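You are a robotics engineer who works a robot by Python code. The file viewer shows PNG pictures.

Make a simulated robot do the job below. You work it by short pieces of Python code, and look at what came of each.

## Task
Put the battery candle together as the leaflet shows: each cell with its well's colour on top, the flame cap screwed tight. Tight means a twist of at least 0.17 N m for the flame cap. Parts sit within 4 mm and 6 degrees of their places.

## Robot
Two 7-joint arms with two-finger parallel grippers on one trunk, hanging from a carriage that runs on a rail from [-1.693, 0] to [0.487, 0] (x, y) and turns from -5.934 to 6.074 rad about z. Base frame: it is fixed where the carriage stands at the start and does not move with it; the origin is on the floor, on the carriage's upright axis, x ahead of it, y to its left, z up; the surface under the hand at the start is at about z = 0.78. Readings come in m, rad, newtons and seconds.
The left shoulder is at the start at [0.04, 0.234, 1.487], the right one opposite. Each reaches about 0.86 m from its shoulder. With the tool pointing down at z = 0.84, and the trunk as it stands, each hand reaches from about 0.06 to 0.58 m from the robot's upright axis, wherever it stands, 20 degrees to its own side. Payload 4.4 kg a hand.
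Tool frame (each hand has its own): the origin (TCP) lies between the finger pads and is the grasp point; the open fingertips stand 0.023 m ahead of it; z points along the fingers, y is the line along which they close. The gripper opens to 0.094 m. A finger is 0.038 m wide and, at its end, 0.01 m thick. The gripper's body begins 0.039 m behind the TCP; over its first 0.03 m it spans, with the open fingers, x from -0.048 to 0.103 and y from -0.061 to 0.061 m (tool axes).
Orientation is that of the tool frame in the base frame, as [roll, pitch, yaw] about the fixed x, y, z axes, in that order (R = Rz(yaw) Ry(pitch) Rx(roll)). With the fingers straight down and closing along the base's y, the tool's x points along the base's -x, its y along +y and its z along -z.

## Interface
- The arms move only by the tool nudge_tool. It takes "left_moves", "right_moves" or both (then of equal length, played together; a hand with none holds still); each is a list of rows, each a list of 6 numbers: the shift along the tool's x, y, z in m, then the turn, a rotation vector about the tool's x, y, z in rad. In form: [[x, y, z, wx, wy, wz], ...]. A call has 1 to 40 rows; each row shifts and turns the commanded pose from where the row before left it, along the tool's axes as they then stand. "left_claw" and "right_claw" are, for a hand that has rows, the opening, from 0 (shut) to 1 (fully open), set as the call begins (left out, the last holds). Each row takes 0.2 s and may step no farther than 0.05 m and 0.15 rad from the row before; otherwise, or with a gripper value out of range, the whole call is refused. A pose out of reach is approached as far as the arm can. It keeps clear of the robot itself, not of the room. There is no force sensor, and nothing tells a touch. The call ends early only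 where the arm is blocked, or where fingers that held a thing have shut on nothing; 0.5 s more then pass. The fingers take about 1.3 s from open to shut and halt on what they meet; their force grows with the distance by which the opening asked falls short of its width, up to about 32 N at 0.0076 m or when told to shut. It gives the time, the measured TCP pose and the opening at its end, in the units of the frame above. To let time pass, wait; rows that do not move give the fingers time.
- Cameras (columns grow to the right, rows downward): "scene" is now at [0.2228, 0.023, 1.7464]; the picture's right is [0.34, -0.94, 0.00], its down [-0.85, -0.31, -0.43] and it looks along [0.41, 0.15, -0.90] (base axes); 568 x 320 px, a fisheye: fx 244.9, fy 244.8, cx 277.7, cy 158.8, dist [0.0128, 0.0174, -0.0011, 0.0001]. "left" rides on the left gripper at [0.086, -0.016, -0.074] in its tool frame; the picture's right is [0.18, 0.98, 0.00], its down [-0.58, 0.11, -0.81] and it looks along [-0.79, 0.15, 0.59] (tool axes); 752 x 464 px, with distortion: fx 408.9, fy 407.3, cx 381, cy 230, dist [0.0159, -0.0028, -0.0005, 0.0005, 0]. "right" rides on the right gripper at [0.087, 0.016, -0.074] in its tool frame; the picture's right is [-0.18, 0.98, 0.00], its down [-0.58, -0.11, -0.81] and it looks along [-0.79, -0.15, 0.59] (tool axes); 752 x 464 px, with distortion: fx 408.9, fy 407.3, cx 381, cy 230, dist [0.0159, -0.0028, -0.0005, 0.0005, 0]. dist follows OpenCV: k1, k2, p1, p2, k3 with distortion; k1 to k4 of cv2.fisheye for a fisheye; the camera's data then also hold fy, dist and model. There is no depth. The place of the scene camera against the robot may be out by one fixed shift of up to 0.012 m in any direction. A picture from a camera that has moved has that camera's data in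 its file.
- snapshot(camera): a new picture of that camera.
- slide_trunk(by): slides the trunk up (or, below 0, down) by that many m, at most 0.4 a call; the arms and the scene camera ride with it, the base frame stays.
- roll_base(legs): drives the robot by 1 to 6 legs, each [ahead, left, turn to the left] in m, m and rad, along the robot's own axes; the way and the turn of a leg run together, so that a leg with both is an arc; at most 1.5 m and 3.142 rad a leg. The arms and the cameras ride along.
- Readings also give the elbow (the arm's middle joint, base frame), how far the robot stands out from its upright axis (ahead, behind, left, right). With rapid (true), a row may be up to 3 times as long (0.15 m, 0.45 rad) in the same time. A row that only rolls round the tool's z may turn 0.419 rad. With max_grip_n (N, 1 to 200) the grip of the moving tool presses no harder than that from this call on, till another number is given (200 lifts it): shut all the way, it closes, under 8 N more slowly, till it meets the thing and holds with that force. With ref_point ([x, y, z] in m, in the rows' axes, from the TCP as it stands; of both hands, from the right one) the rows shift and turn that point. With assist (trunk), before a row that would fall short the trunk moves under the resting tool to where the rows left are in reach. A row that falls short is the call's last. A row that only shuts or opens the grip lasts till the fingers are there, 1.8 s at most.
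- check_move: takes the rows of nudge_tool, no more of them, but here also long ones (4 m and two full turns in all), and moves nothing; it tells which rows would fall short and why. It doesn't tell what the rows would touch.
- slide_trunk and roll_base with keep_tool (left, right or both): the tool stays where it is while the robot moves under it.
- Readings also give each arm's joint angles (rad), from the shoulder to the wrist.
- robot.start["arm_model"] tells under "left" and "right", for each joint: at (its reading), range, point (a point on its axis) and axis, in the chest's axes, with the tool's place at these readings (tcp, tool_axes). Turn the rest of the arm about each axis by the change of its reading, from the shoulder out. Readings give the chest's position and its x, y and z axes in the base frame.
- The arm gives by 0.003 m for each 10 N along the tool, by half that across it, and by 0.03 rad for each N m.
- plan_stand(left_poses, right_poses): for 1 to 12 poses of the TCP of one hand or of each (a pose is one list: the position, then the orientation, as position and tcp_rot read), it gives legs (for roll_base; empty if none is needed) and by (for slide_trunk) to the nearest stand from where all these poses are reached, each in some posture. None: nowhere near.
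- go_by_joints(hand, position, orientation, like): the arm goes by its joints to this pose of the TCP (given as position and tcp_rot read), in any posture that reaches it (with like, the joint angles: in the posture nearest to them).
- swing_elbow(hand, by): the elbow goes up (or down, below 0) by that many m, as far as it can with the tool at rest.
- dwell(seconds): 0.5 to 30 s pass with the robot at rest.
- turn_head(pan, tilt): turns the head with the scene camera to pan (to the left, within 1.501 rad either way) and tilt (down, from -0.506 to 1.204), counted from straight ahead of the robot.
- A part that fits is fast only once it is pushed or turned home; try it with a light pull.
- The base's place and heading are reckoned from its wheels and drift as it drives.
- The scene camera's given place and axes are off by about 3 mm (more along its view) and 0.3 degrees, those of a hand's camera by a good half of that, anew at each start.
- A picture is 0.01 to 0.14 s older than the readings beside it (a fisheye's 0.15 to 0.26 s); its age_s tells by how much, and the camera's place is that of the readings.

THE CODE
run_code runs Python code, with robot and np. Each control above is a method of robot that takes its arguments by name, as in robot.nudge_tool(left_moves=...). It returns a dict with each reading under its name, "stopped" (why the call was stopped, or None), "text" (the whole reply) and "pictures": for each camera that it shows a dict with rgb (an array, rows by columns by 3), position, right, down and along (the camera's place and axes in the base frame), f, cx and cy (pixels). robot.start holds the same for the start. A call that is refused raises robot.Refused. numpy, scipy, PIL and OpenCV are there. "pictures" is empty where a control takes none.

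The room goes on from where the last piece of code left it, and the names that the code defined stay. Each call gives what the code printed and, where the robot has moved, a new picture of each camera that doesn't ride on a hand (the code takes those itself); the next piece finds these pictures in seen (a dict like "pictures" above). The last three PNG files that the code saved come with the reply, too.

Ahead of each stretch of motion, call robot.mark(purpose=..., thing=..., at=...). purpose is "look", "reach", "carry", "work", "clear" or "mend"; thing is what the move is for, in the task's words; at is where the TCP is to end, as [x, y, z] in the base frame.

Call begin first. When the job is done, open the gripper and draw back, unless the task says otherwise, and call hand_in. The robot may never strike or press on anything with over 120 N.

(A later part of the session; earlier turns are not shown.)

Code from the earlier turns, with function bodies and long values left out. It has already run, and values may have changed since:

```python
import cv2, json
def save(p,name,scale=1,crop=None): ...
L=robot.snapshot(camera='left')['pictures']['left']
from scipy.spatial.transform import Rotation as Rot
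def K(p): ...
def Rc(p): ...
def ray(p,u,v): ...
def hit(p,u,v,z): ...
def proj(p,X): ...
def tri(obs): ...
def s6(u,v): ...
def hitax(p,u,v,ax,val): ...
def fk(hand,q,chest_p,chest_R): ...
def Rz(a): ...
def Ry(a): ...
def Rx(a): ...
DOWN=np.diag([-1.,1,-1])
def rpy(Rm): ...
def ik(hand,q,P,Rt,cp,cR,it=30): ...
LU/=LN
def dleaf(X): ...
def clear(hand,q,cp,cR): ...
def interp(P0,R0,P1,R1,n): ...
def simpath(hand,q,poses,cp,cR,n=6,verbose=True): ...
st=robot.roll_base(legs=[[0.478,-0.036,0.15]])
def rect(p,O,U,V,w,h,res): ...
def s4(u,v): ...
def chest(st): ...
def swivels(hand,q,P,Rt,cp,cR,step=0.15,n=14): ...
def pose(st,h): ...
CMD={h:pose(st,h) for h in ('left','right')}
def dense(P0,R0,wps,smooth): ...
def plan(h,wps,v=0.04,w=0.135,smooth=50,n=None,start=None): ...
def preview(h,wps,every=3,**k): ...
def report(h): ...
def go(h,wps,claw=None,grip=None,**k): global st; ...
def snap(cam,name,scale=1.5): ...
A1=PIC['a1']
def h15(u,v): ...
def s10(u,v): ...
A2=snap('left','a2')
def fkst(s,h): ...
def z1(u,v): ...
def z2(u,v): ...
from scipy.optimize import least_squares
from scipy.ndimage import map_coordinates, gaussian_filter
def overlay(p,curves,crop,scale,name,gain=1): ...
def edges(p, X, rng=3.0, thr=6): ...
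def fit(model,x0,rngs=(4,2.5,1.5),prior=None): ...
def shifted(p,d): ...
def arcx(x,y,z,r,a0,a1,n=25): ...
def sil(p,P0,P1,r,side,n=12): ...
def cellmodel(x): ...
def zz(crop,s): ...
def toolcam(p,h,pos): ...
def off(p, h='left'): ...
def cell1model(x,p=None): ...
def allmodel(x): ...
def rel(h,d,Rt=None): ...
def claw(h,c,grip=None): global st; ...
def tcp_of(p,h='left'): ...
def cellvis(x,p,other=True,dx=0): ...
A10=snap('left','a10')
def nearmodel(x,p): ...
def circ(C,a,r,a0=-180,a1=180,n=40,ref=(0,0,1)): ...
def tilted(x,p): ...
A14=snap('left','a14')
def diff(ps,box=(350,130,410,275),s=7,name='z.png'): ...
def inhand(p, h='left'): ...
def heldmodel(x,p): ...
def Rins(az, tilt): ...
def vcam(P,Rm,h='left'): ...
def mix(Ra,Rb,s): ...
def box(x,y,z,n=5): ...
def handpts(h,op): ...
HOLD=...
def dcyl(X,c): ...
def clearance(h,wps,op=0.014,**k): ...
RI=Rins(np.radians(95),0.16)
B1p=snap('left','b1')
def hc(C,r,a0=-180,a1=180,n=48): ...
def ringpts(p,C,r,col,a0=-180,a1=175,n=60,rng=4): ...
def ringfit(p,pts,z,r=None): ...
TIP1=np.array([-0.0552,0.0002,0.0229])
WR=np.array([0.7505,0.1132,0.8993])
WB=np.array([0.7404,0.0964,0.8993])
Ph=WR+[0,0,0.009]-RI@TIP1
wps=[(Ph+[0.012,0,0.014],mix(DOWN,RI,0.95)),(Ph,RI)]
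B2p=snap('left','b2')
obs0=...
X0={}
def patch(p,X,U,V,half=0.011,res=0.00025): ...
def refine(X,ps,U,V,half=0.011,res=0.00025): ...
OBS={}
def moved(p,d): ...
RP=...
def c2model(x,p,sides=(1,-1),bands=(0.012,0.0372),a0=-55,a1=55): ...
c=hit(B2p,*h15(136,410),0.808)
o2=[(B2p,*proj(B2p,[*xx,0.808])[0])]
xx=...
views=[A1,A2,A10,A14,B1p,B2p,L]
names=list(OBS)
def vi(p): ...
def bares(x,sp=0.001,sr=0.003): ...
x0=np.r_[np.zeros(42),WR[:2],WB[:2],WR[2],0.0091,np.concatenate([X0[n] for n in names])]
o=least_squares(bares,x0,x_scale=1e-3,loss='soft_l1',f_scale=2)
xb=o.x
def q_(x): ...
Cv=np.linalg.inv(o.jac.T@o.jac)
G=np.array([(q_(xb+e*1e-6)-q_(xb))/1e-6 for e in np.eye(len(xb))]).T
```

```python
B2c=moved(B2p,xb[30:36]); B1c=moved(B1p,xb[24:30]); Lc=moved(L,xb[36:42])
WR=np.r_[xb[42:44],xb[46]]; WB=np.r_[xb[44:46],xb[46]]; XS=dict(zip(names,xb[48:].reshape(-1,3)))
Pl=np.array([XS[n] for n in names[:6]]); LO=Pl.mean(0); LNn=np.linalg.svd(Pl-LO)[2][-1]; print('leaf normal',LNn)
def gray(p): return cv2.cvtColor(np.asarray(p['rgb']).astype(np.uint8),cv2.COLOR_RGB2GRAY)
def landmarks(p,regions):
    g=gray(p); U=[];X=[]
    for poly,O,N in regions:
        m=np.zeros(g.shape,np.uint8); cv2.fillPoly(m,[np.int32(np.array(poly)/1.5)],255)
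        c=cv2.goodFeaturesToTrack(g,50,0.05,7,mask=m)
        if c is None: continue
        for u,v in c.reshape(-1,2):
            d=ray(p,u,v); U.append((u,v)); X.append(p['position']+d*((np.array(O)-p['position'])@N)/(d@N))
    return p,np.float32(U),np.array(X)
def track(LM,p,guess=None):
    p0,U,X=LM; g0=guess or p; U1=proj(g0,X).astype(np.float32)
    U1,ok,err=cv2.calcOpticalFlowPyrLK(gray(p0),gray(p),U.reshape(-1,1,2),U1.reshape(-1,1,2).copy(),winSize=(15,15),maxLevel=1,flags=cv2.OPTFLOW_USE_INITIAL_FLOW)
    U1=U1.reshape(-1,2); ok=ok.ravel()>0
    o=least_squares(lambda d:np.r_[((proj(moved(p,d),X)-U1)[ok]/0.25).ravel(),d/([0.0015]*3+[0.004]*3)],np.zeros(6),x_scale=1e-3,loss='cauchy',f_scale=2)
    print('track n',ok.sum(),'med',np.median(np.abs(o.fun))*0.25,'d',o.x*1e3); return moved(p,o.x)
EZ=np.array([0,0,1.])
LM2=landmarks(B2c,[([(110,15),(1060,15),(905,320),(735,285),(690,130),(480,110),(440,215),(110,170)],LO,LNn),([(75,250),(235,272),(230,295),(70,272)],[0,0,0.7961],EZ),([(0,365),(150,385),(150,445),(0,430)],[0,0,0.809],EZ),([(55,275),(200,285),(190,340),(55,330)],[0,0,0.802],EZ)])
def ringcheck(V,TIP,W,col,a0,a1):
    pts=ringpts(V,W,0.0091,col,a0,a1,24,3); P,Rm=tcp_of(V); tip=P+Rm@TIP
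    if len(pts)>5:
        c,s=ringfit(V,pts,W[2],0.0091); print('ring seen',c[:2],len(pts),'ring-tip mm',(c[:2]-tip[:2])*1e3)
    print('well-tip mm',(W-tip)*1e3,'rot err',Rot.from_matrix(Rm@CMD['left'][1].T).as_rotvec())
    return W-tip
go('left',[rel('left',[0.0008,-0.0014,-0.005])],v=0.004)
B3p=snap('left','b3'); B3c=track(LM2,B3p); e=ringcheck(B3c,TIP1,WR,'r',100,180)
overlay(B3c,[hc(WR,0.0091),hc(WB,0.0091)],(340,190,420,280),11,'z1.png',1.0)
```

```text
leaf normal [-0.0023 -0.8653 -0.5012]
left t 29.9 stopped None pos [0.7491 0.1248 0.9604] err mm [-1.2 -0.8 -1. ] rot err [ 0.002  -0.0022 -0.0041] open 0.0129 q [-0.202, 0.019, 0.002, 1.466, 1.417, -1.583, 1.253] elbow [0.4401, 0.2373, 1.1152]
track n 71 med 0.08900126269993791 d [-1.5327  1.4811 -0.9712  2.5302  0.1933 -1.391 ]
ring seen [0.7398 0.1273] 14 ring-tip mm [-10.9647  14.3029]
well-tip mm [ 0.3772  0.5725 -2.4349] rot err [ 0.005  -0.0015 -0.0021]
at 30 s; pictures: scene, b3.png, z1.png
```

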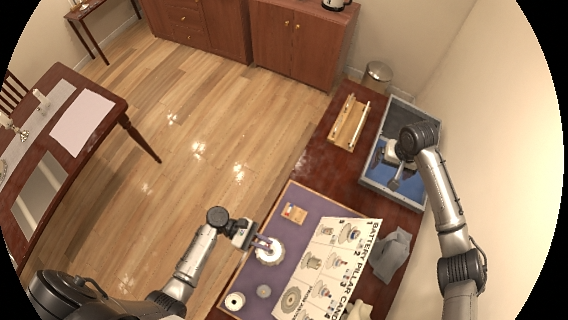

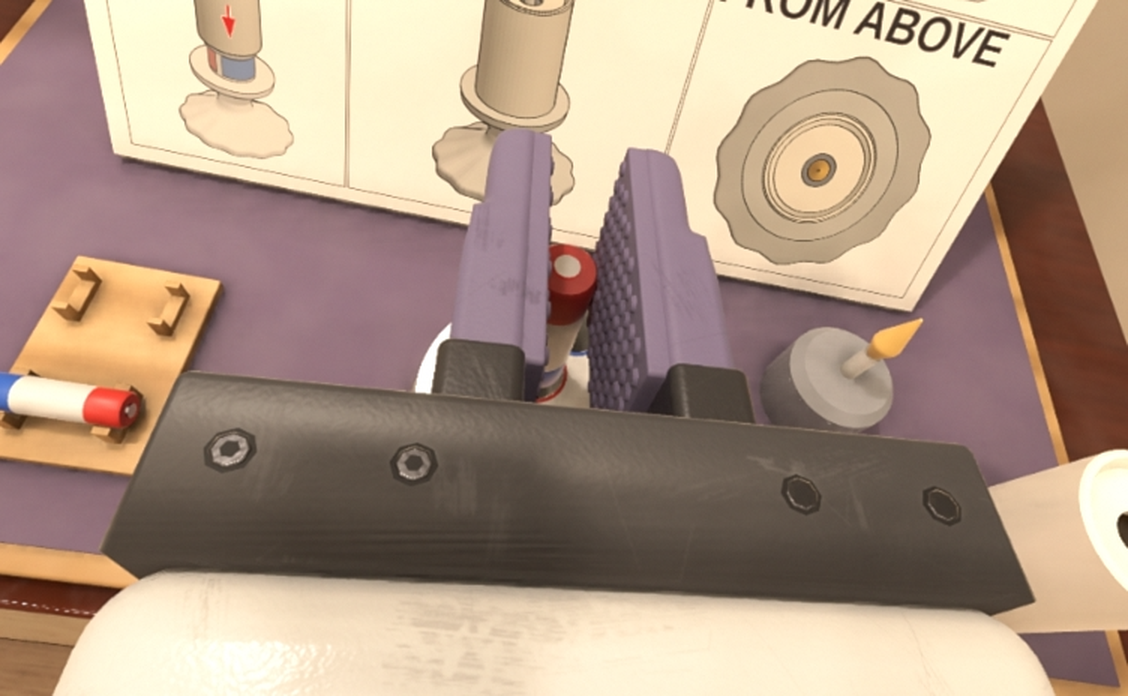

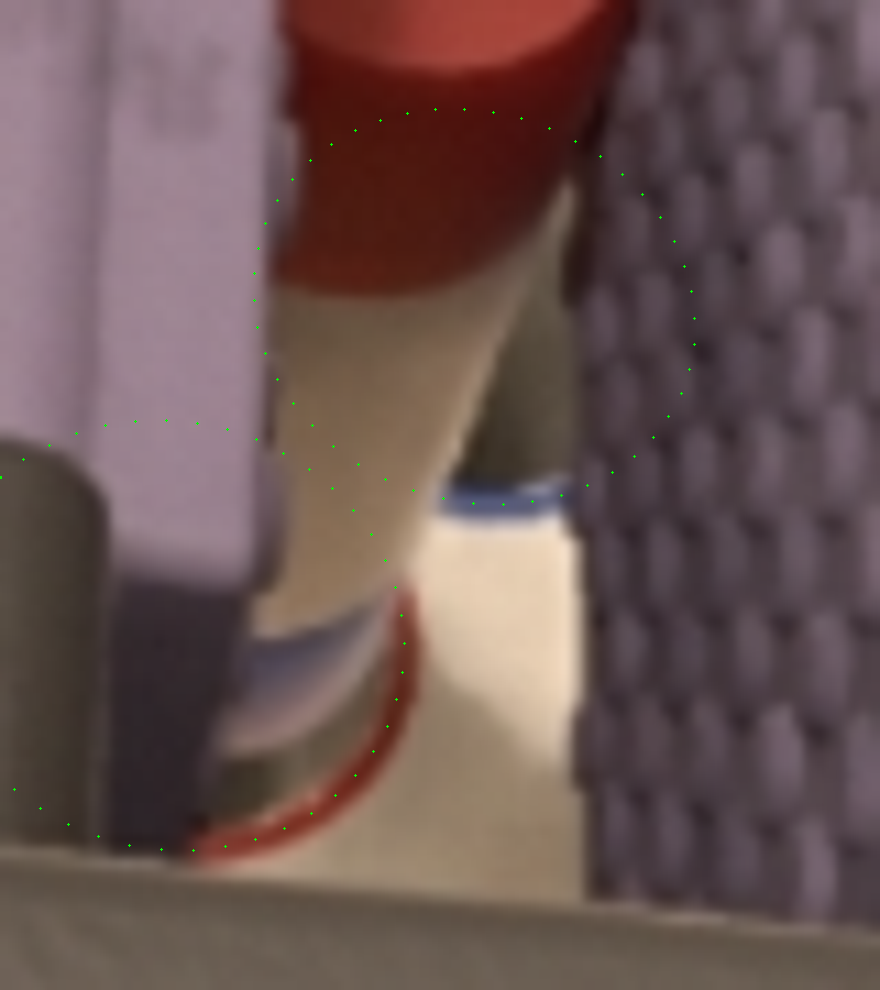

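```python
def ringfit(p,pts,z,r=None,c0=None):
    X=np.array([hit(p,u,v,z) for u,v in pts])[:,:2]
    o=least_squares(lambda x:(np.linalg.norm(X-x[:2],axis=1)-(r or x[2]))*1e3,np.r_[X.mean(0) if c0 is None else c0,0.009],loss='soft_l1',f_scale=0.2,x_scale=1e-3); return o.x,np.std(o.fun)
def ringcheck(V,TIP,W,col,a0,a1):
    pts=ringpts(V,W,0.0091,col,a0,a1,24,3); P,Rm=tcp_of(V); tip=P+Rm@TIP
    if len(pts)>5:
        c,s=ringfit(V,pts,W[2],0.0091,W[:2]); print('ring seen',c[:2],len(pts),'ring-tip mm',(c[:2]-tip[:2])*1e3)
    print('well-tip mm',(W-tip)*1e3,'rot err',Rot.from_matrix(Rm@CMD['left'][1].T).as_rotvec())
    return W-tip
go('left',[rel('left',[0.0002,0.0004,-0.007])],v=0.003)
B4p=snap('left','b4'); B4c=track(LM2,B4p); e=ringcheck(B4c,TIP1,WR,'r',100,180)
overlay(B4c,[hc(WR,0.0091),hc(WB,0.0091)],(340,190,420,280),11,'z1.png',1.0); diff([B3p,B4p])
```

```text
left t 30.9 stopped None pos [0.7499 0.1254 0.9522] err mm [-0.6 -0.6 -2.2] rot err [ 0.001  -0.0021  0.0009] open 0.0129 q [-0.192, 0.021, 0.002, 1.433, 1.419, -1.581, 1.23] elbow [0.4432, 0.24, 1.115]
track n 64 med 0.29586176465108593 d [-1.1691  0.8058  0.007   6.1271 -0.0697  0.1795]
ring seen [0.7507 0.1133] 10 ring-tip mm [-0.1548 -0.2634]
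well-tip mm [0.3405 0.0163 4.352 ] rot err [ 0.0059 -0.0015 -0.001 ]
at 31 s; pictures: scene, b4.png, z1.png, z.png
```

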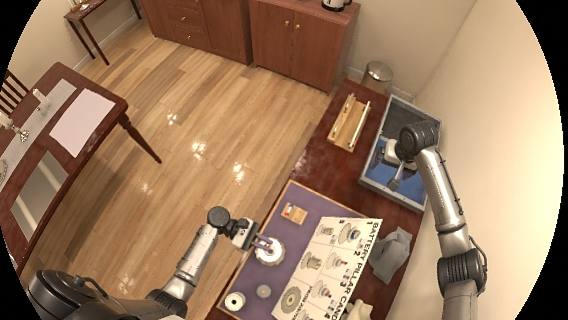

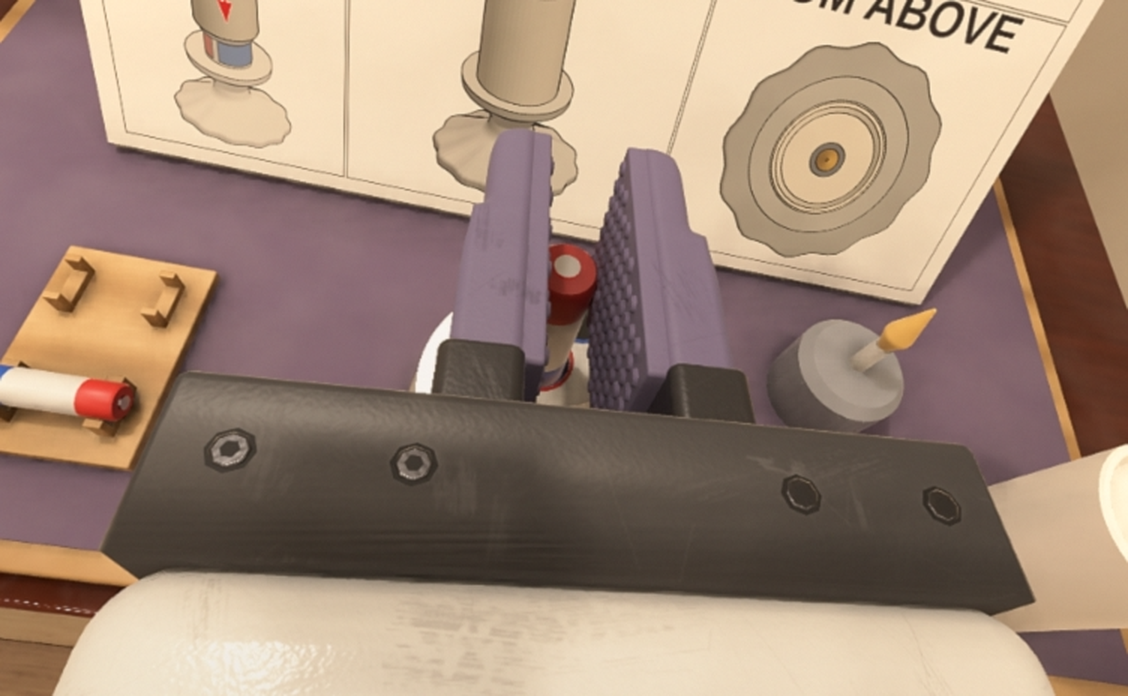

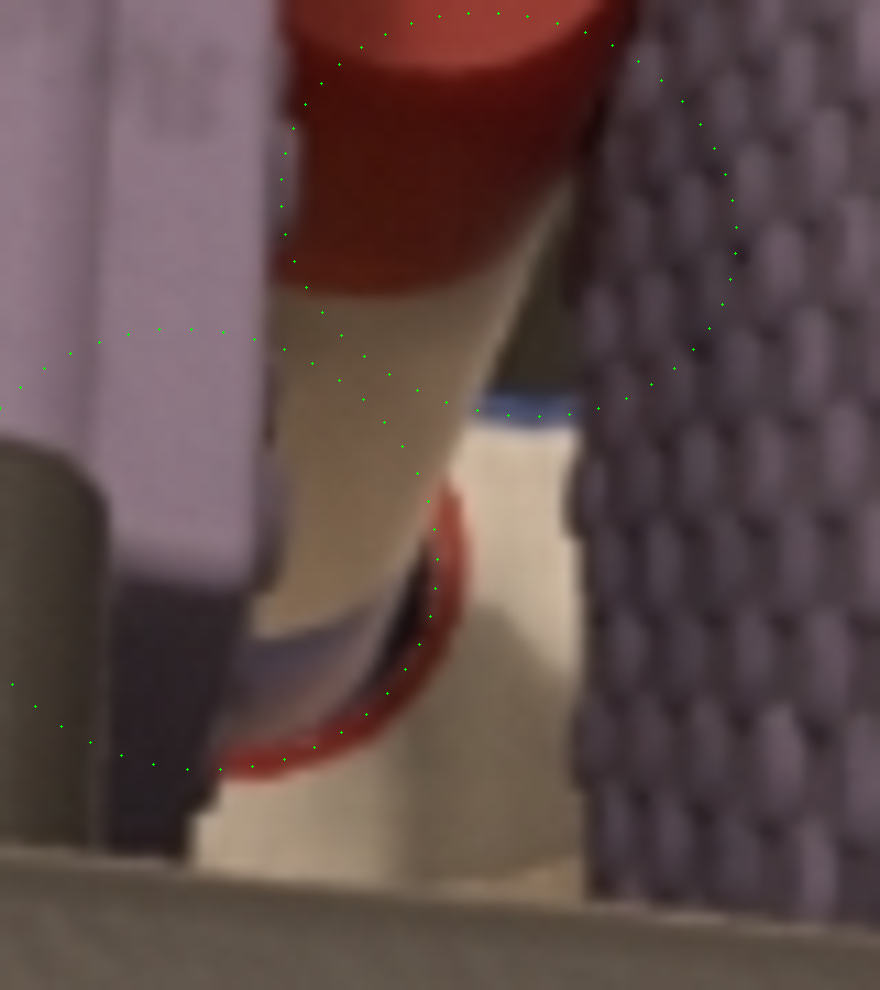

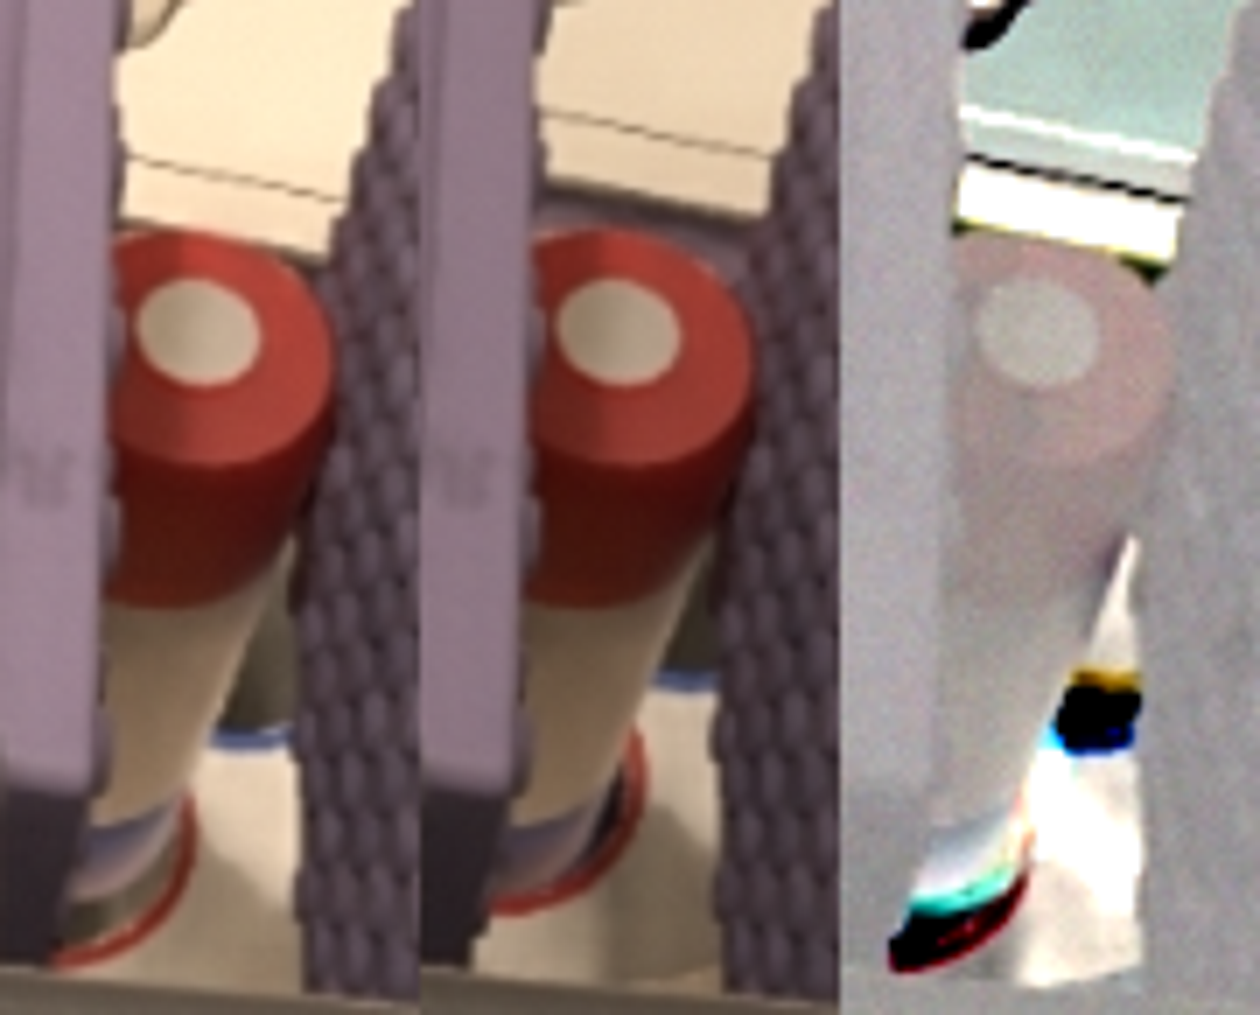

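```python
def relm(LM,V):
    uv=proj(V,LM[2]); ok=(uv[:,0]>12)&(uv[:,1]>12)&(uv[:,0]<740); return V,np.float32(uv[ok]),LM[2][ok]
go('left',[rel('left',[-0.0002,0.0,-0.023])],v=0.006)
B5p=snap('left','b5'); B5c=track(relm(LM2,B4c),B5p); e=ringcheck(B5c,TIP1,WR,'r',100,180)
overlay(B5c,[hc(WR,0.0091),hc(WB,0.0091)],(340,170,420,280),9,'z1.png',1.0); diff([B4p,B5p])
```

```text
left t 32.4 stopped None pos [0.7511 0.1255 0.9293] err mm [ 0.8 -0.5 -2.1] rot err [ 0.002  -0.0024 -0.0031] open 0.0129 q [-0.164, 0.021, 0.0, 1.33, 1.417, -1.567, 1.159] elbow [0.4538, 0.2413, 1.1123]
track n 35 med 0.31941784798215167 d [-1.6525  0.9277 -1.9413  4.3044  0.3787  0.694 ]
well-tip mm [ 0.2171 -0.3603 27.1173] rot err [ 0.0062 -0.0012 -0.0017]
at 32 s; pictures: scene, b5.png, z1.png, z.png
```

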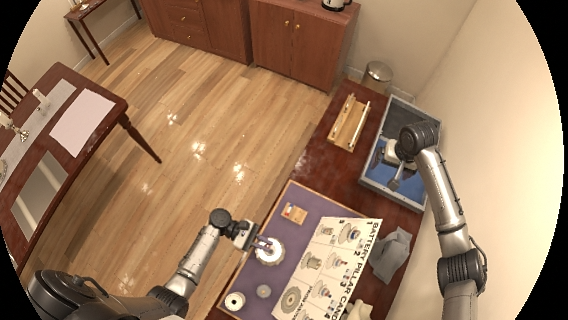

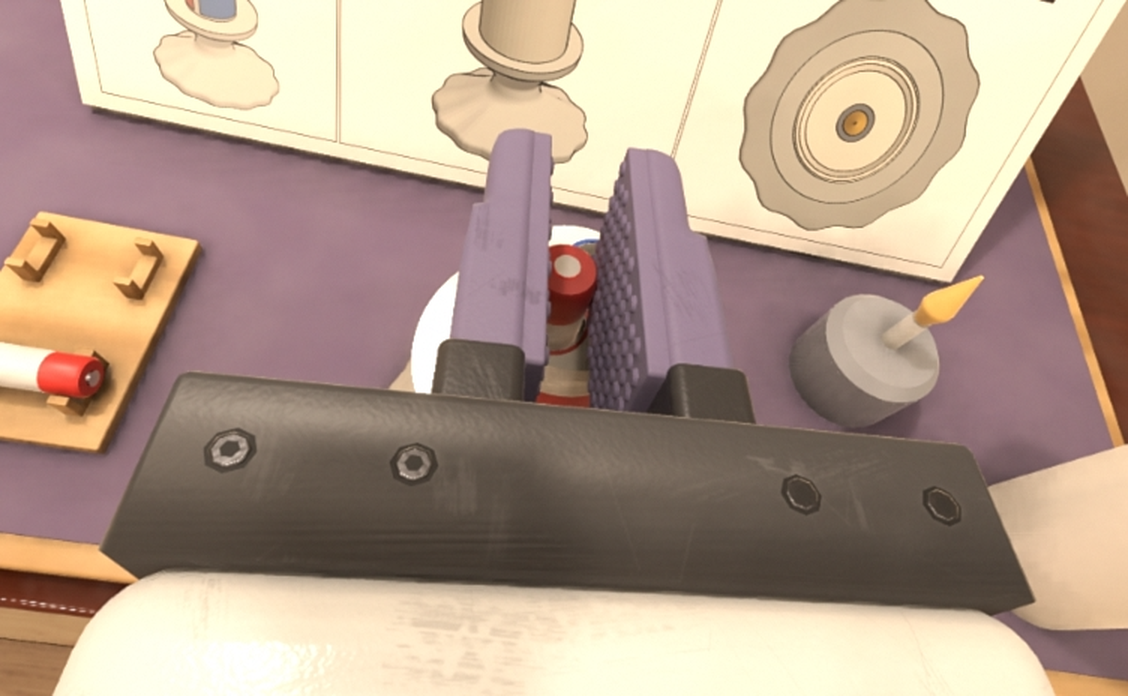

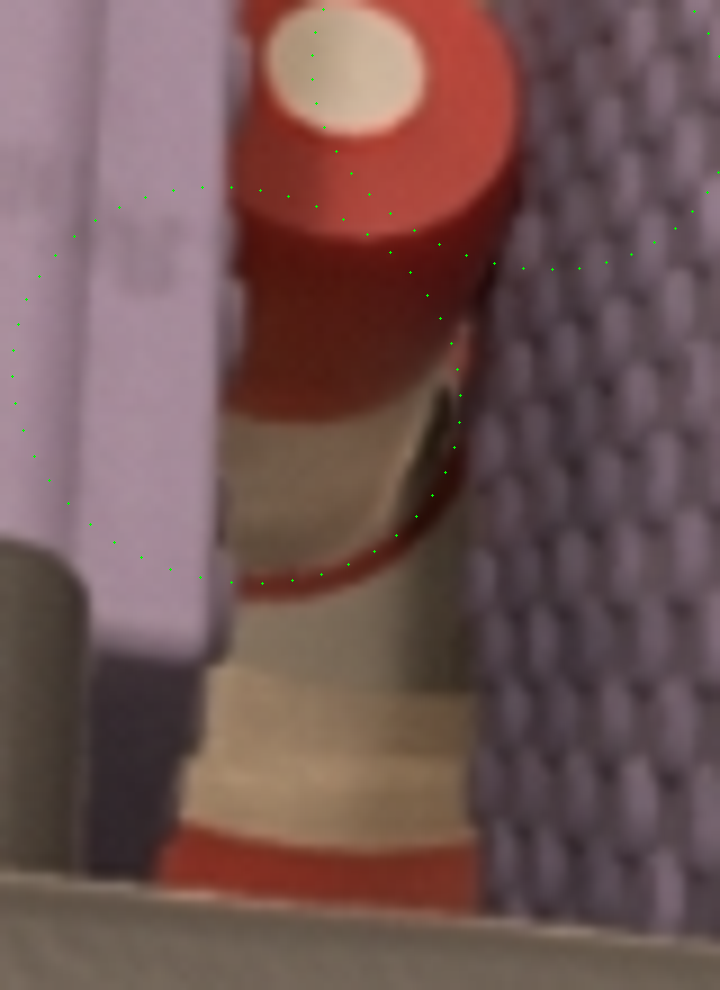

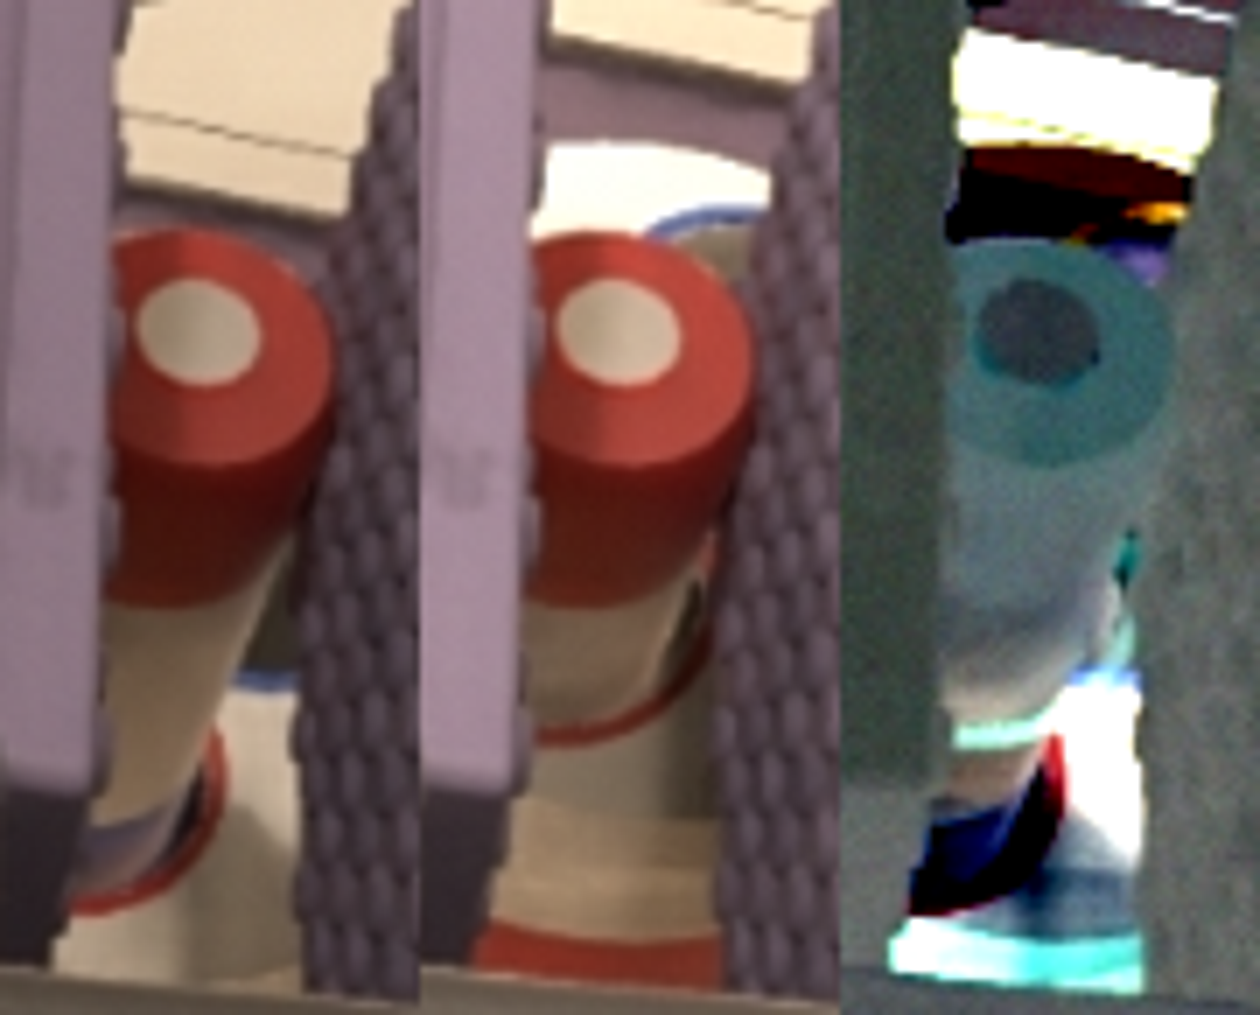

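```python
go('left',[rel('left',[0,0,-0.003])],v=0.003)
robot.mark(purpose='clear',thing='cell for the red well',at=[0.76,0.15,0.96])
claw('left',0.3)
B6p=snap('left','b6'); B6c=track(relm(LM2,B5c),B6p); e=ringcheck(B6c,TIP1,WR,'r',20,180)
overlay(B6c,[hc(WR,0.0091),hc(WB,0.0091)],(320,130,440,280),7,'z1.png',1.0)
```

```text
left t 33.0 stopped None pos [0.7509 0.126  0.9282] err mm [ 0.6  0.  -0.2] rot err [ 0.002  -0.002  -0.0041] open 0.0129 q [-0.161, 0.019, -0.002, 1.318, 1.417, -1.566, 1.15] elbow [0.457, 0.2384, 1.1136]
left t 33.8 stopped None pos [0.751  0.126  0.9283] err mm [ 0.7  0.  -0.1] rot err [ 0.002  -0.0023 -0.0021] open 0.0279 q [-0.161, 0.021, 0.0, 1.318, 1.417, -1.566, 1.15] elbow [0.457, 0.2384, 1.1136]
track n 32 med 0.13152470050336262 d [-0.4929  0.6155 -1.2042  5.2072  1.1041  0.5908]
ring seen [0.7509 0.1137] 15 ring-tip mm [-0.229  -0.0637]
well-tip mm [ 0.0062 -0.1824 29.9044] rot err [ 0.0064 -0.001  -0.0019]
at 34 s; pictures: scene, b6.png, z1.png
```

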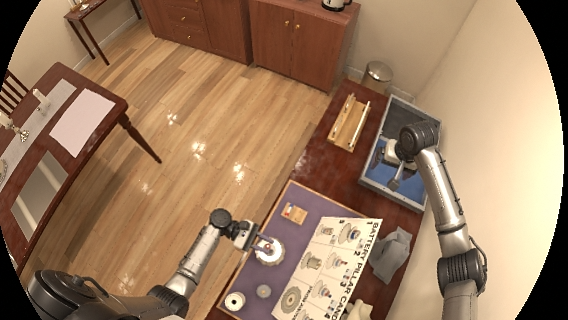

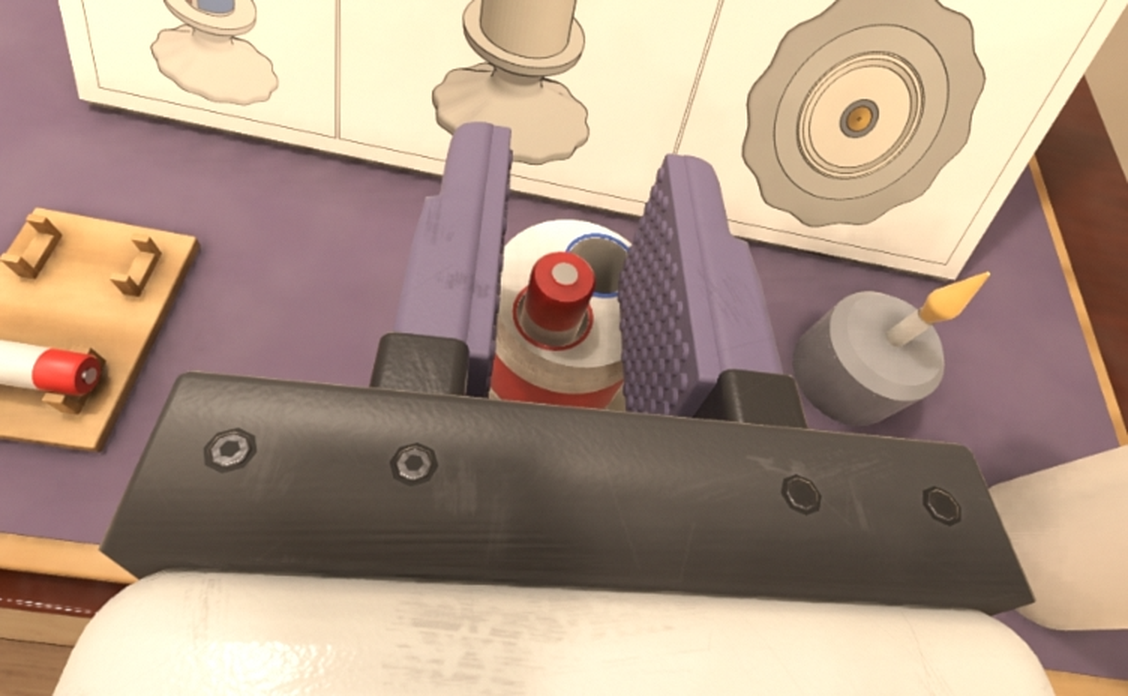

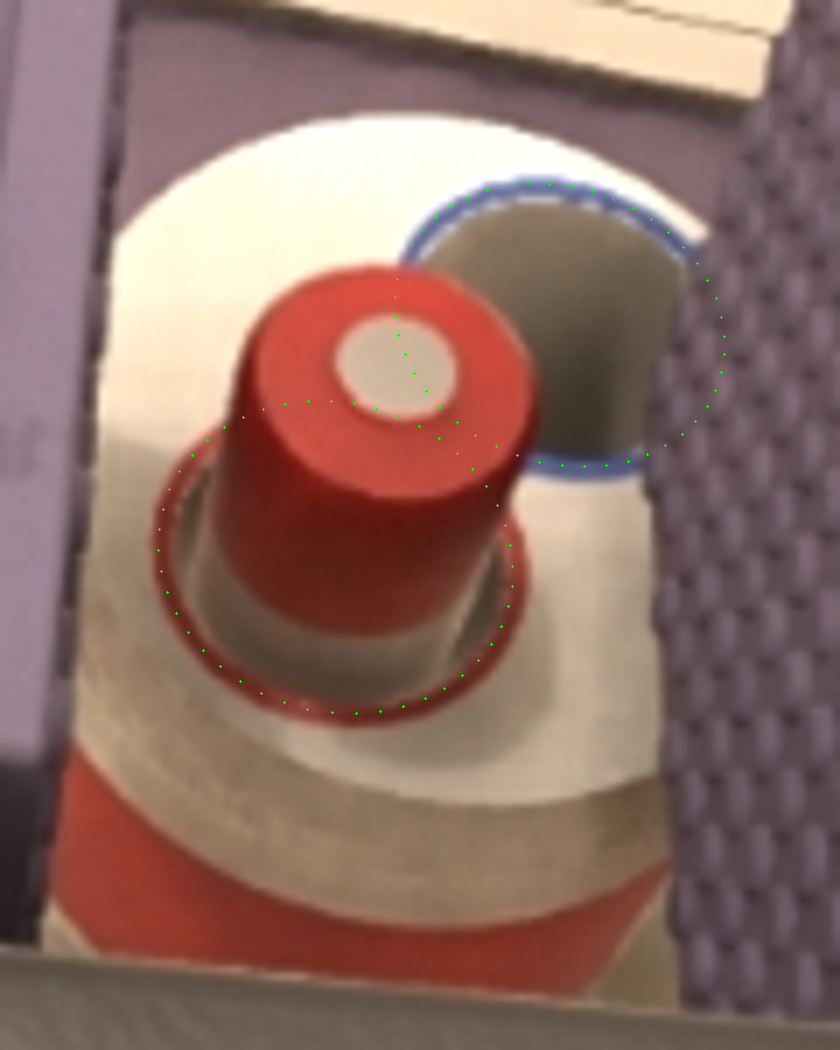

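```python
def vcell(x,p):
    C=np.array(x[:3]); a=np.array([x[3],x[4],-1]); az=np.degrees(np.arctan2(*(p['position']-C)[[1,0]]))
    return [(p,hc(C,0.0063,az-100,az+100)),(p,hc(C+a*0.012,0.0071,az-70,az+70)),(p,hc(C-a*0.0011,0.0028))]+[(p,sil(p,C+a*0.002,C+a*0.011,0.0071,s)) for s in (1,-1)]
xv=fit(lambda x:vcell(x,B6c),[0.7513,0.1137,0.914,0,0],prior=lambda x:np.r_[x[3:]/0.01,(x[:2]-WR[:2])/0.0005]); print(xv,'out',xv[2]-WR[2])
FLIP=Rz(np.pi)@DOWN
cp,cR=chest(st)
for dz in (-0.02,-0.05):
    print(dz)
    for q in swivels('left',[0.382,-0.019,-0.911,0.908,0.316,-1.18,0.609],[0.9526,0.1175,0.833],DOWN,cp+[0,0,dz],cR,n=10):
        c=clear('left',q,cp+[0,0,dz],cR); print('   leaf %.3f'%c[0],np.round(c[2],2),np.round(q,2),'flipped q7',round(q[6]+np.pi,2),round(q[6]-np.pi,2))
```

```text
rms 0.227 n 161
[ 0.7511  0.1134  0.9158  0.0011 -0.0013] out 0.016135849816504177
-0.02
   leaf 0.178 [0.8  0.23 1.26] [ 1.05 -0.09 -2.55  0.74  1.89 -0.59  0.79] flipped q7 3.93 -2.35
   leaf 0.178 [0.8  0.23 1.26] [ 1.05 -0.08 -2.52  0.74  1.86 -0.6   0.8 ] flipped q7 3.94 -2.34
   leaf 0.178 [0.79 0.25 1.25] [ 1.   -0.03 -2.33  0.74  1.65 -0.68  0.82] flipped q7 3.96 -2.32
   leaf 0.178 [0.78 0.26 1.23] [ 0.94  0.01 -2.13  0.74  1.46 -0.76  0.82] flipped q7 3.96 -2.32
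   leaf 0.178 [0.77 0.27 1.22] [ 0.88  0.04 -1.92  0.74  1.27 -0.84  0.8 ] flipped q7 3.94 -2.35
   leaf 0.178 [0.75 0.27 1.2 ] [ 0.8   0.06 -1.71  0.74  1.1  -0.92  0.75] flipped q7 3.9 -2.39
   leaf 0.178 [0.74 0.27 1.19] [ 0.73  0.06 -1.5   0.74  0.92 -0.99  0.7 ] flipped q7 3.84 -2.44
   leaf 0.178 [0.72 0.26 1.17] [ 0.66  0.05 -1.28  0.74  0.75 -1.06  0.63] flipped q7 3.77 -2.51
   leaf 0.178 [0.71 0.25 1.16] [ 0.59  0.02 -1.07  0.74  0.58 -1.11  0.55] flipped q7 3.7 -2.59
   leaf 0.178 [0.69 0.24 1.15] [ 0.52 -0.02 -0.86  0.74  0.41 -1.15  0.47] flipped q7 3.61 -2.67
   leaf 0.178 [0.68 0.22 1.15] [ 0.47 -0.08 -0.64  0.74  0.24 -1.18  0.38] flipped q7 3.52 -2.76
   leaf 0.178 [0.67 0.2  1.14] [ 0.43 -0.14 -0.43  0.74  0.06 -1.19  0.28] flipped q7 3.43 -2.86
   leaf 0.178 [0.67 0.18 1.14] [ 0.41 -0.22 -0.22  0.74 -0.11 -1.19  0.19] flipped q7 3.33 -2.95
   leaf 0.178 [0.67 0.15 1.15] [ 0.4  -0.29 -0.01  0.74 -0.29 -1.17  0.1 ] flipped q7 3.24 -3.05
   leaf 0.178 [0.67 0.13 1.16] [ 0.4  -0.37  0.2   0.74 -0.46 -1.14  0.01] flipped q7 3.15 -3.13
-0.05
   leaf 0.178 [0.82 0.25 1.26] [ 1.16 -0.06 -2.55  0.93  1.8  -0.58  0.93] flipped q7 4.07 -2.21
   leaf 0.178 [0.82 0.25 1.26] [ 1.14 -0.04 -2.49  0.93  1.74 -0.61  0.94] flipped q7 4.08 -2.2
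   leaf 0.178 [0.81 0.27 1.24] [ 1.08  0.03 -2.3   0.93  1.55 -0.71  0.95] flipped q7 4.1 -2.19
   leaf 0.178 [0.79 0.29 1.22] [ 1.01  0.08 -2.1   0.93  1.37 -0.81  0.94] flipped q7 4.08 -2.2
   leaf 0.178 [0.77 0.29 1.2 ] [ 0.93  0.12 -1.9   0.93  1.21 -0.91  0.9 ] flipped q7 4.04 -2.24
   leaf 0.178 [0.76 0.3  1.18] [ 0.84  0.14 -1.69  0.93  1.05 -1.    0.84] flipped q7 3.99 -2.3
   leaf 0.178 [0.74 0.3  1.16] [ 0.75  0.14 -1.48  0.93  0.89 -1.09  0.78] flipped q7 3.92 -2.37
   leaf 0.178 [0.72 0.29 1.15] [ 0.66  0.12 -1.27  0.93  0.73 -1.16  0.7 ] flipped q7 3.84 -2.44
   leaf 0.178 [0.7  0.27 1.13] [ 0.57  0.08 -1.06  0.93  0.57 -1.22  0.61] flipped q7 3.75 -2.53
   leaf 0.178 [0.68 0.25 1.12] [ 0.5   0.03 -0.85  0.93  0.41 -1.27  0.51] flipped q7 3.65 -2.63
   leaf 0.178 [0.67 0.23 1.11] [ 0.44 -0.04 -0.65  0.93  0.24 -1.31  0.4 ] flipped q7 3.55 -2.74
   leaf 0.178 [0.66 0.21 1.1 ] [ 0.39 -0.12 -0.45  0.93  0.07 -1.32  0.3 ] flipped q7 3.44 -2.85
   leaf 0.178 [0.65 0.18 1.11] [ 0.35 -0.2  -0.25  0.93 -0.1  -1.32  0.19] flipped q7 3.33 -2.96
   leaf 0.178 [0.65 0.15 1.11] [ 0.34 -0.3  -0.05  0.93 -0.27 -1.3   0.08] flipped q7 3.22 -3.06
   leaf 0.178 [0.65 0.12 1.12] [ 0.34 -0.38  0.14  0.93 -0.43 -1.27 -0.02] flipped q7 3.12 -3.16
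at 34 s; pictures: none, as the robot has not moved
```

```python
cp,cR=chest(st); q0=np.array(st['left_joint angles'])
PH2=np.array([0.9535,0.1175,0.848])
q1,e=ik('left',[0.5,-0.02,-0.6,0.7,0.3,-1.18,-2.7],PH2,FLIP,cp,cR); print(q1,e)
q1,e=ik('left',[0.59,0.02,-1.07,0.74,0.58,-1.11,-2.59],PH2,FLIP,cp,cR); print(q1,e)
def Rj(h,qa,qb,s): return Rot.from_matrix(fk(h,qa+(qb-qa)*s,cp,cR)[1]).as_matrix()
P0=CMD['left'][0]
from scipy.interpolate import PchipInterpolator
path=PchipInterpolator([0,0.12,0.45,0.8,1],[P0+[0,0.008,0.022],P0+[0.015,0.025,0.045],[0.86,0.16,0.97],[0.94,0.125,0.91],PH2])
wps=[(path(0),RI)]+[(path(s),Rj('left',q0,q1,s)) for s in np.linspace(0.1,0.9,9)]+[(PH2,FLIP)]
HOLD[0]=((0.7462,0.105),0.021,0.79,0.917)
clearance('left',wps,op=0.028,w=0.145,smooth=15); preview('left',wps,w=0.145,smooth=15)
```

```text
[ 0.4883 -0.0808 -0.6712  0.7     0.2613 -1.1504 -2.7579] 8.096381689939705e-05
[ 0.5907  0.0052 -1.0671  0.6991  0.5862 -1.0869 -2.603 ] 4.784503042090673e-06
    fing [0.007 0.056 0.114 0.114 0.168 0.098 0.823]
    body [0.05  0.049 0.097 0.121 0.136 0.099 0.887]
    cam [0.119 0.151 0.193 0.219 0.235 0.168 0.905]
    wrist [0.101 0.095 0.124 0.172 0.169 0.138 0.917]
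0 [0.75  0.133 0.947] cam [0.761 0.193 1.044] e0.000 leaf 0.295 elb [0.45 0.24 1.11] [-0.19  0.03  0.01  1.41  1.43 -1.59  1.21]
3 [0.762 0.149 0.972] cam [0.745 0.2   1.073] e0.000 leaf 0.324 elb [0.45 0.27 1.11] [-0.15  0.1  -0.04  1.5   1.4  -1.63  0.94]
6 [0.782 0.154 0.973] cam [0.738 0.204 1.067] e0.000 leaf 0.331 elb [0.48 0.29 1.11] [-0.07  0.15 -0.11  1.48  1.35 -1.64  0.59]
9 [0.81  0.158 0.972] cam [0.747 0.214 1.05 ] e0.000 leaf 0.334 elb [0.52 0.3  1.12] [ 0.03  0.18 -0.2   1.43  1.29 -1.64  0.23]
12 [0.84  0.159 0.971] cam [0.77  0.23  1.028] e0.000 leaf 0.334 elb [0.55 0.32 1.13] [ 0.14  0.21 -0.3   1.37  1.23 -1.63 -0.12]
15 [0.865 0.159 0.968] cam [0.803 0.247 1.007] e0.000 leaf 0.330 elb [0.59 0.32 1.14] [ 0.24  0.23 -0.4   1.32  1.17 -1.61 -0.48]
18 [0.889 0.152 0.959] cam [0.847 0.256 0.986] e0.000 leaf 0.315 elb [0.62 0.33 1.15] [ 0.33  0.22 -0.52  1.25  1.1  -1.57 -0.84]
21 [0.911 0.142 0.944] cam [0.899 0.254 0.967] e0.000 leaf 0.293 elb [0.65 0.32 1.16] [ 0.42  0.2  -0.64  1.15  1.02 -1.5  -1.2 ]
24 [0.929 0.132 0.926] cam [0.951 0.24  0.955] e0.000 leaf 0.267 elb [0.67 0.31 1.17] [ 0.5   0.17 -0.77  1.05  0.94 -1.41 -1.56]
27 [0.942 0.124 0.905] cam [0.995 0.216 0.947] e0.000 leaf 0.242 elb [0.69 0.29 1.18] [ 0.55  0.14 -0.9   0.96  0.87 -1.32 -1.89]
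30 [0.949 0.12  0.882] cam [1.025 0.183 0.94 ] e0.000 leaf 0.217 elb [0.7  0.28 1.19] [ 0.59  0.1  -1.03  0.87  0.79 -1.21 -2.21]
33 [0.953 0.118 0.853] cam [1.039 0.141 0.925] e0.000 leaf 0.190 elb [0.71 0.25 1.19] [ 0.63  0.03 -1.17  0.72  0.7  -1.08 -2.51]
34 [0.953 0.118 0.848] cam [1.039 0.133 0.922] e0.000 leaf 0.185 elb [0.72 0.25 1.19] [ 0.63  0.02 -1.19  0.7   0.69 -1.06 -2.56]
35 every row is in reach
at 34 s; pictures: scene
```

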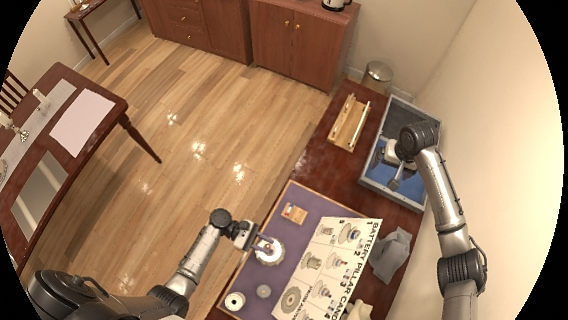

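```python
robot.mark(purpose='reach',thing='cell for the blue well',at=[0.953,0.1175,0.833])
go('left',wps,w=0.145,smooth=15,claw=0.27)
C1=snap('left','c1'); print(tcp_of(C1)[0],fkst(st,'left')[0])
def bluemodel(x,p,sides=(1,-1),a0=-60,a1=60):
    C=np.array(x[:3]); a=np.array([-np.cos(x[3]),x[4],-np.sin(x[3])]); Lb=x[5] if len(x)>5 else 0.049
    return [(p,circ(C,a,0.0063,max(a0-10,-70),70))]+[(p,circ(C+a*(Lb-l),a,0.0071,a0,a1)) for l in (0.0372,0.012,0.0008)]+[(p,sil(p,C+a*0.003,C+a*0.044,0.0071,s,24)) for s in sides]
xc1=fit(lambda x:bluemodel([x[0],x[1],x[2],0,x[3],x[4]],C1),[0.9456,0.1175,0.8073,0,0.049],rngs=(7,4,2,1.5),prior=lambda x:np.array([(x[4]-0.049)/0.0003])); print(xc1,xc1[:3]-tcp_of(C1)[0])
overlay(C1,[X for p,X in bluemodel([*xc1[:3],0,*xc1[3:]],C1)],(320,90,440,240),7,'z1.png',1.2)
```

```text
left t 41.3 stopped None pos [0.9535 0.1179 0.8483] err mm [0.  0.4 0.3] rot err [-0.0006 -0.003  -0.004 ] open 0.0248 q [0.63, 0.023, -1.196, 0.696, 0.689, -1.054, -2.562] elbow [0.7151, 0.2525, 1.1891]
[0.955  0.1173 0.8493] [0.9541 0.118  0.8471]
rms 0.347 n 206
[ 0.9445  0.1186  0.8065 -0.0069  0.0493] [-0.0105  0.0013 -0.0428]
at 41 s; pictures: scene, c1.png, z1.png
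```

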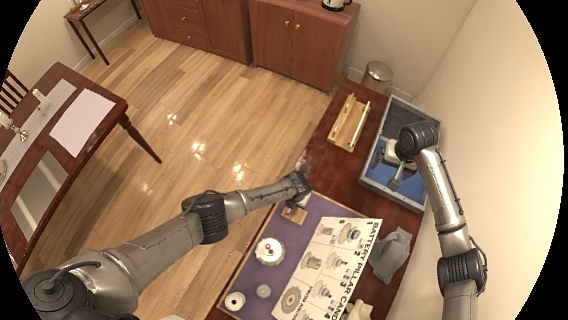

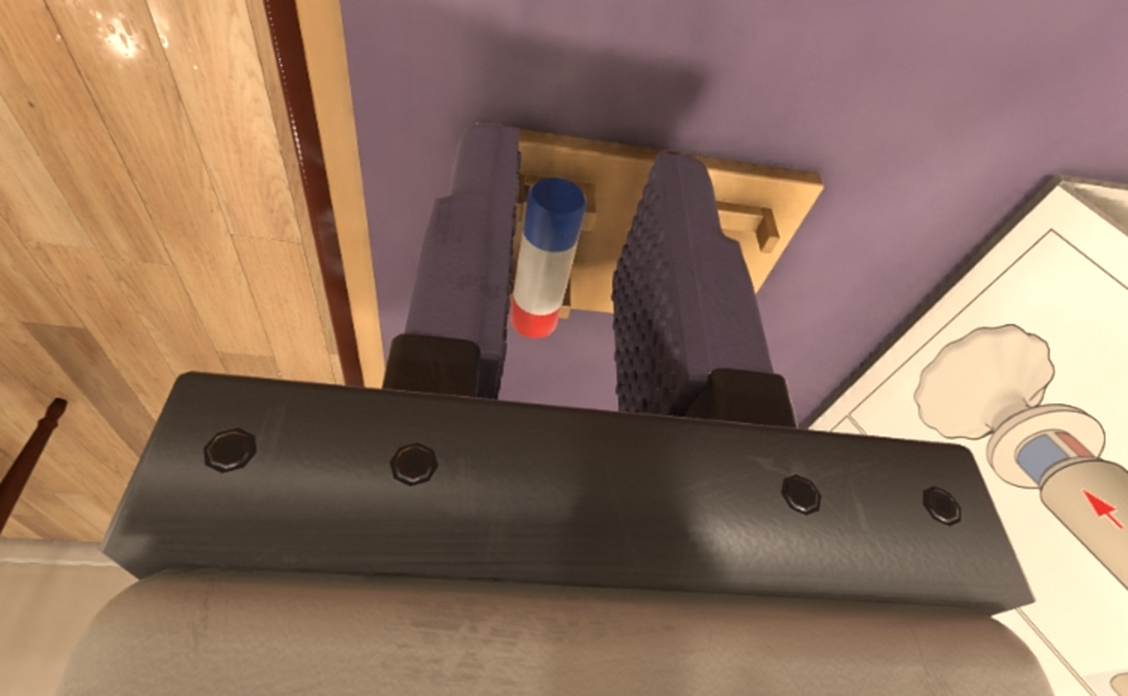

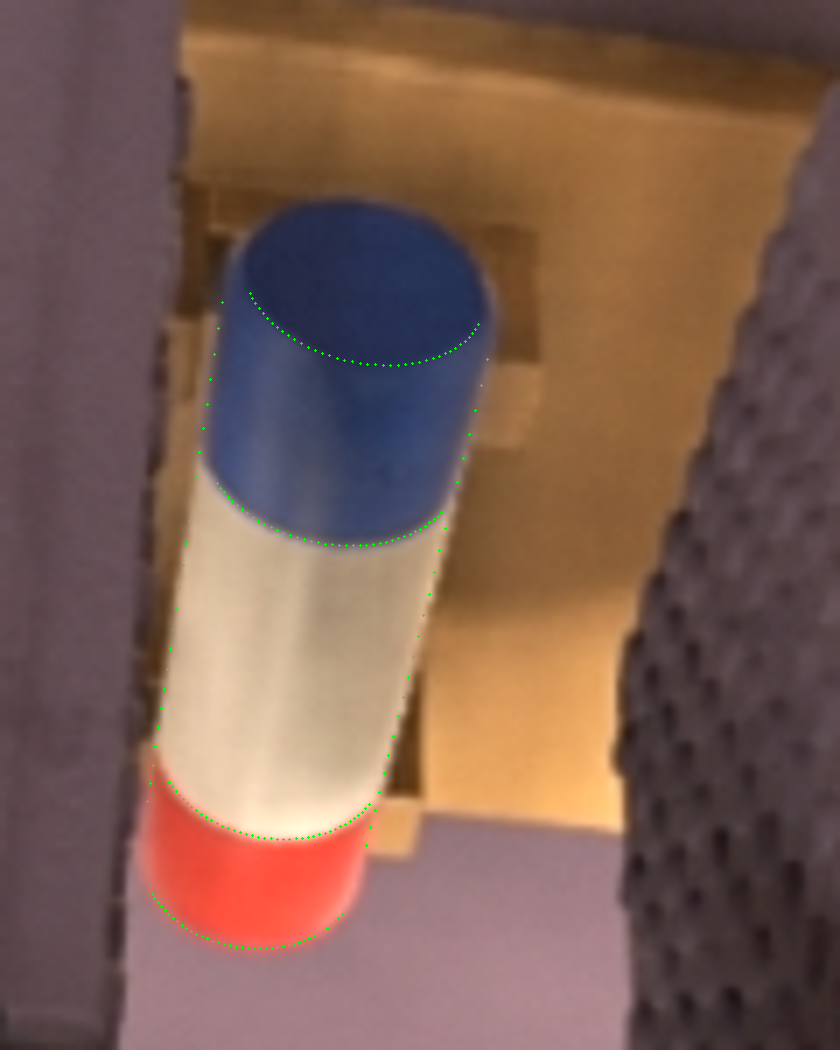

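```python
go('left',[rel('left',[-0.0035,0.0016,-0.006]),rel('left',[-0.0035,0.0016,-0.0153])],v=0.005,claw=0.195,smooth=0)
C2=snap('left','c2'); print(tcp_of(C2)[0],fkst(st,'left')[0])
xc2=fit(lambda x:bluemodel([x[0],x[1],x[2],0,x[3],0.0492],C2,a0=-50),[0.9455,0.1186,0.8073,0],rngs=(6,4,2,1.5)); print(xc2,xc2[:3]-tcp_of(C2)[0])
overlay(C2,[X for p,X in bluemodel([*xc2[:3],0,xc2[3],0.0492],C2)],(320,125,440,275),7,'z1.png',1.2)
```

```text
left t 42.6 stopped None pos [0.9512 0.1184 0.8328] err mm [ 1.2 -0.7  0.1] rot err [-0.0004 -0.004  -0.006 ] open 0.018 q [0.628, -0.021, -1.192, 0.586, 0.698, -0.993, -2.606] elbow [0.7176, 0.2359, 1.1914]
[0.9508 0.1177 0.8334] [0.9504 0.1178 0.8315]
rms 0.27 n 137
[ 0.9439  0.1179  0.8064 -0.0068] [-0.0069  0.0002 -0.0269]
at 43 s; pictures: scene, c2.png, z1.png
```

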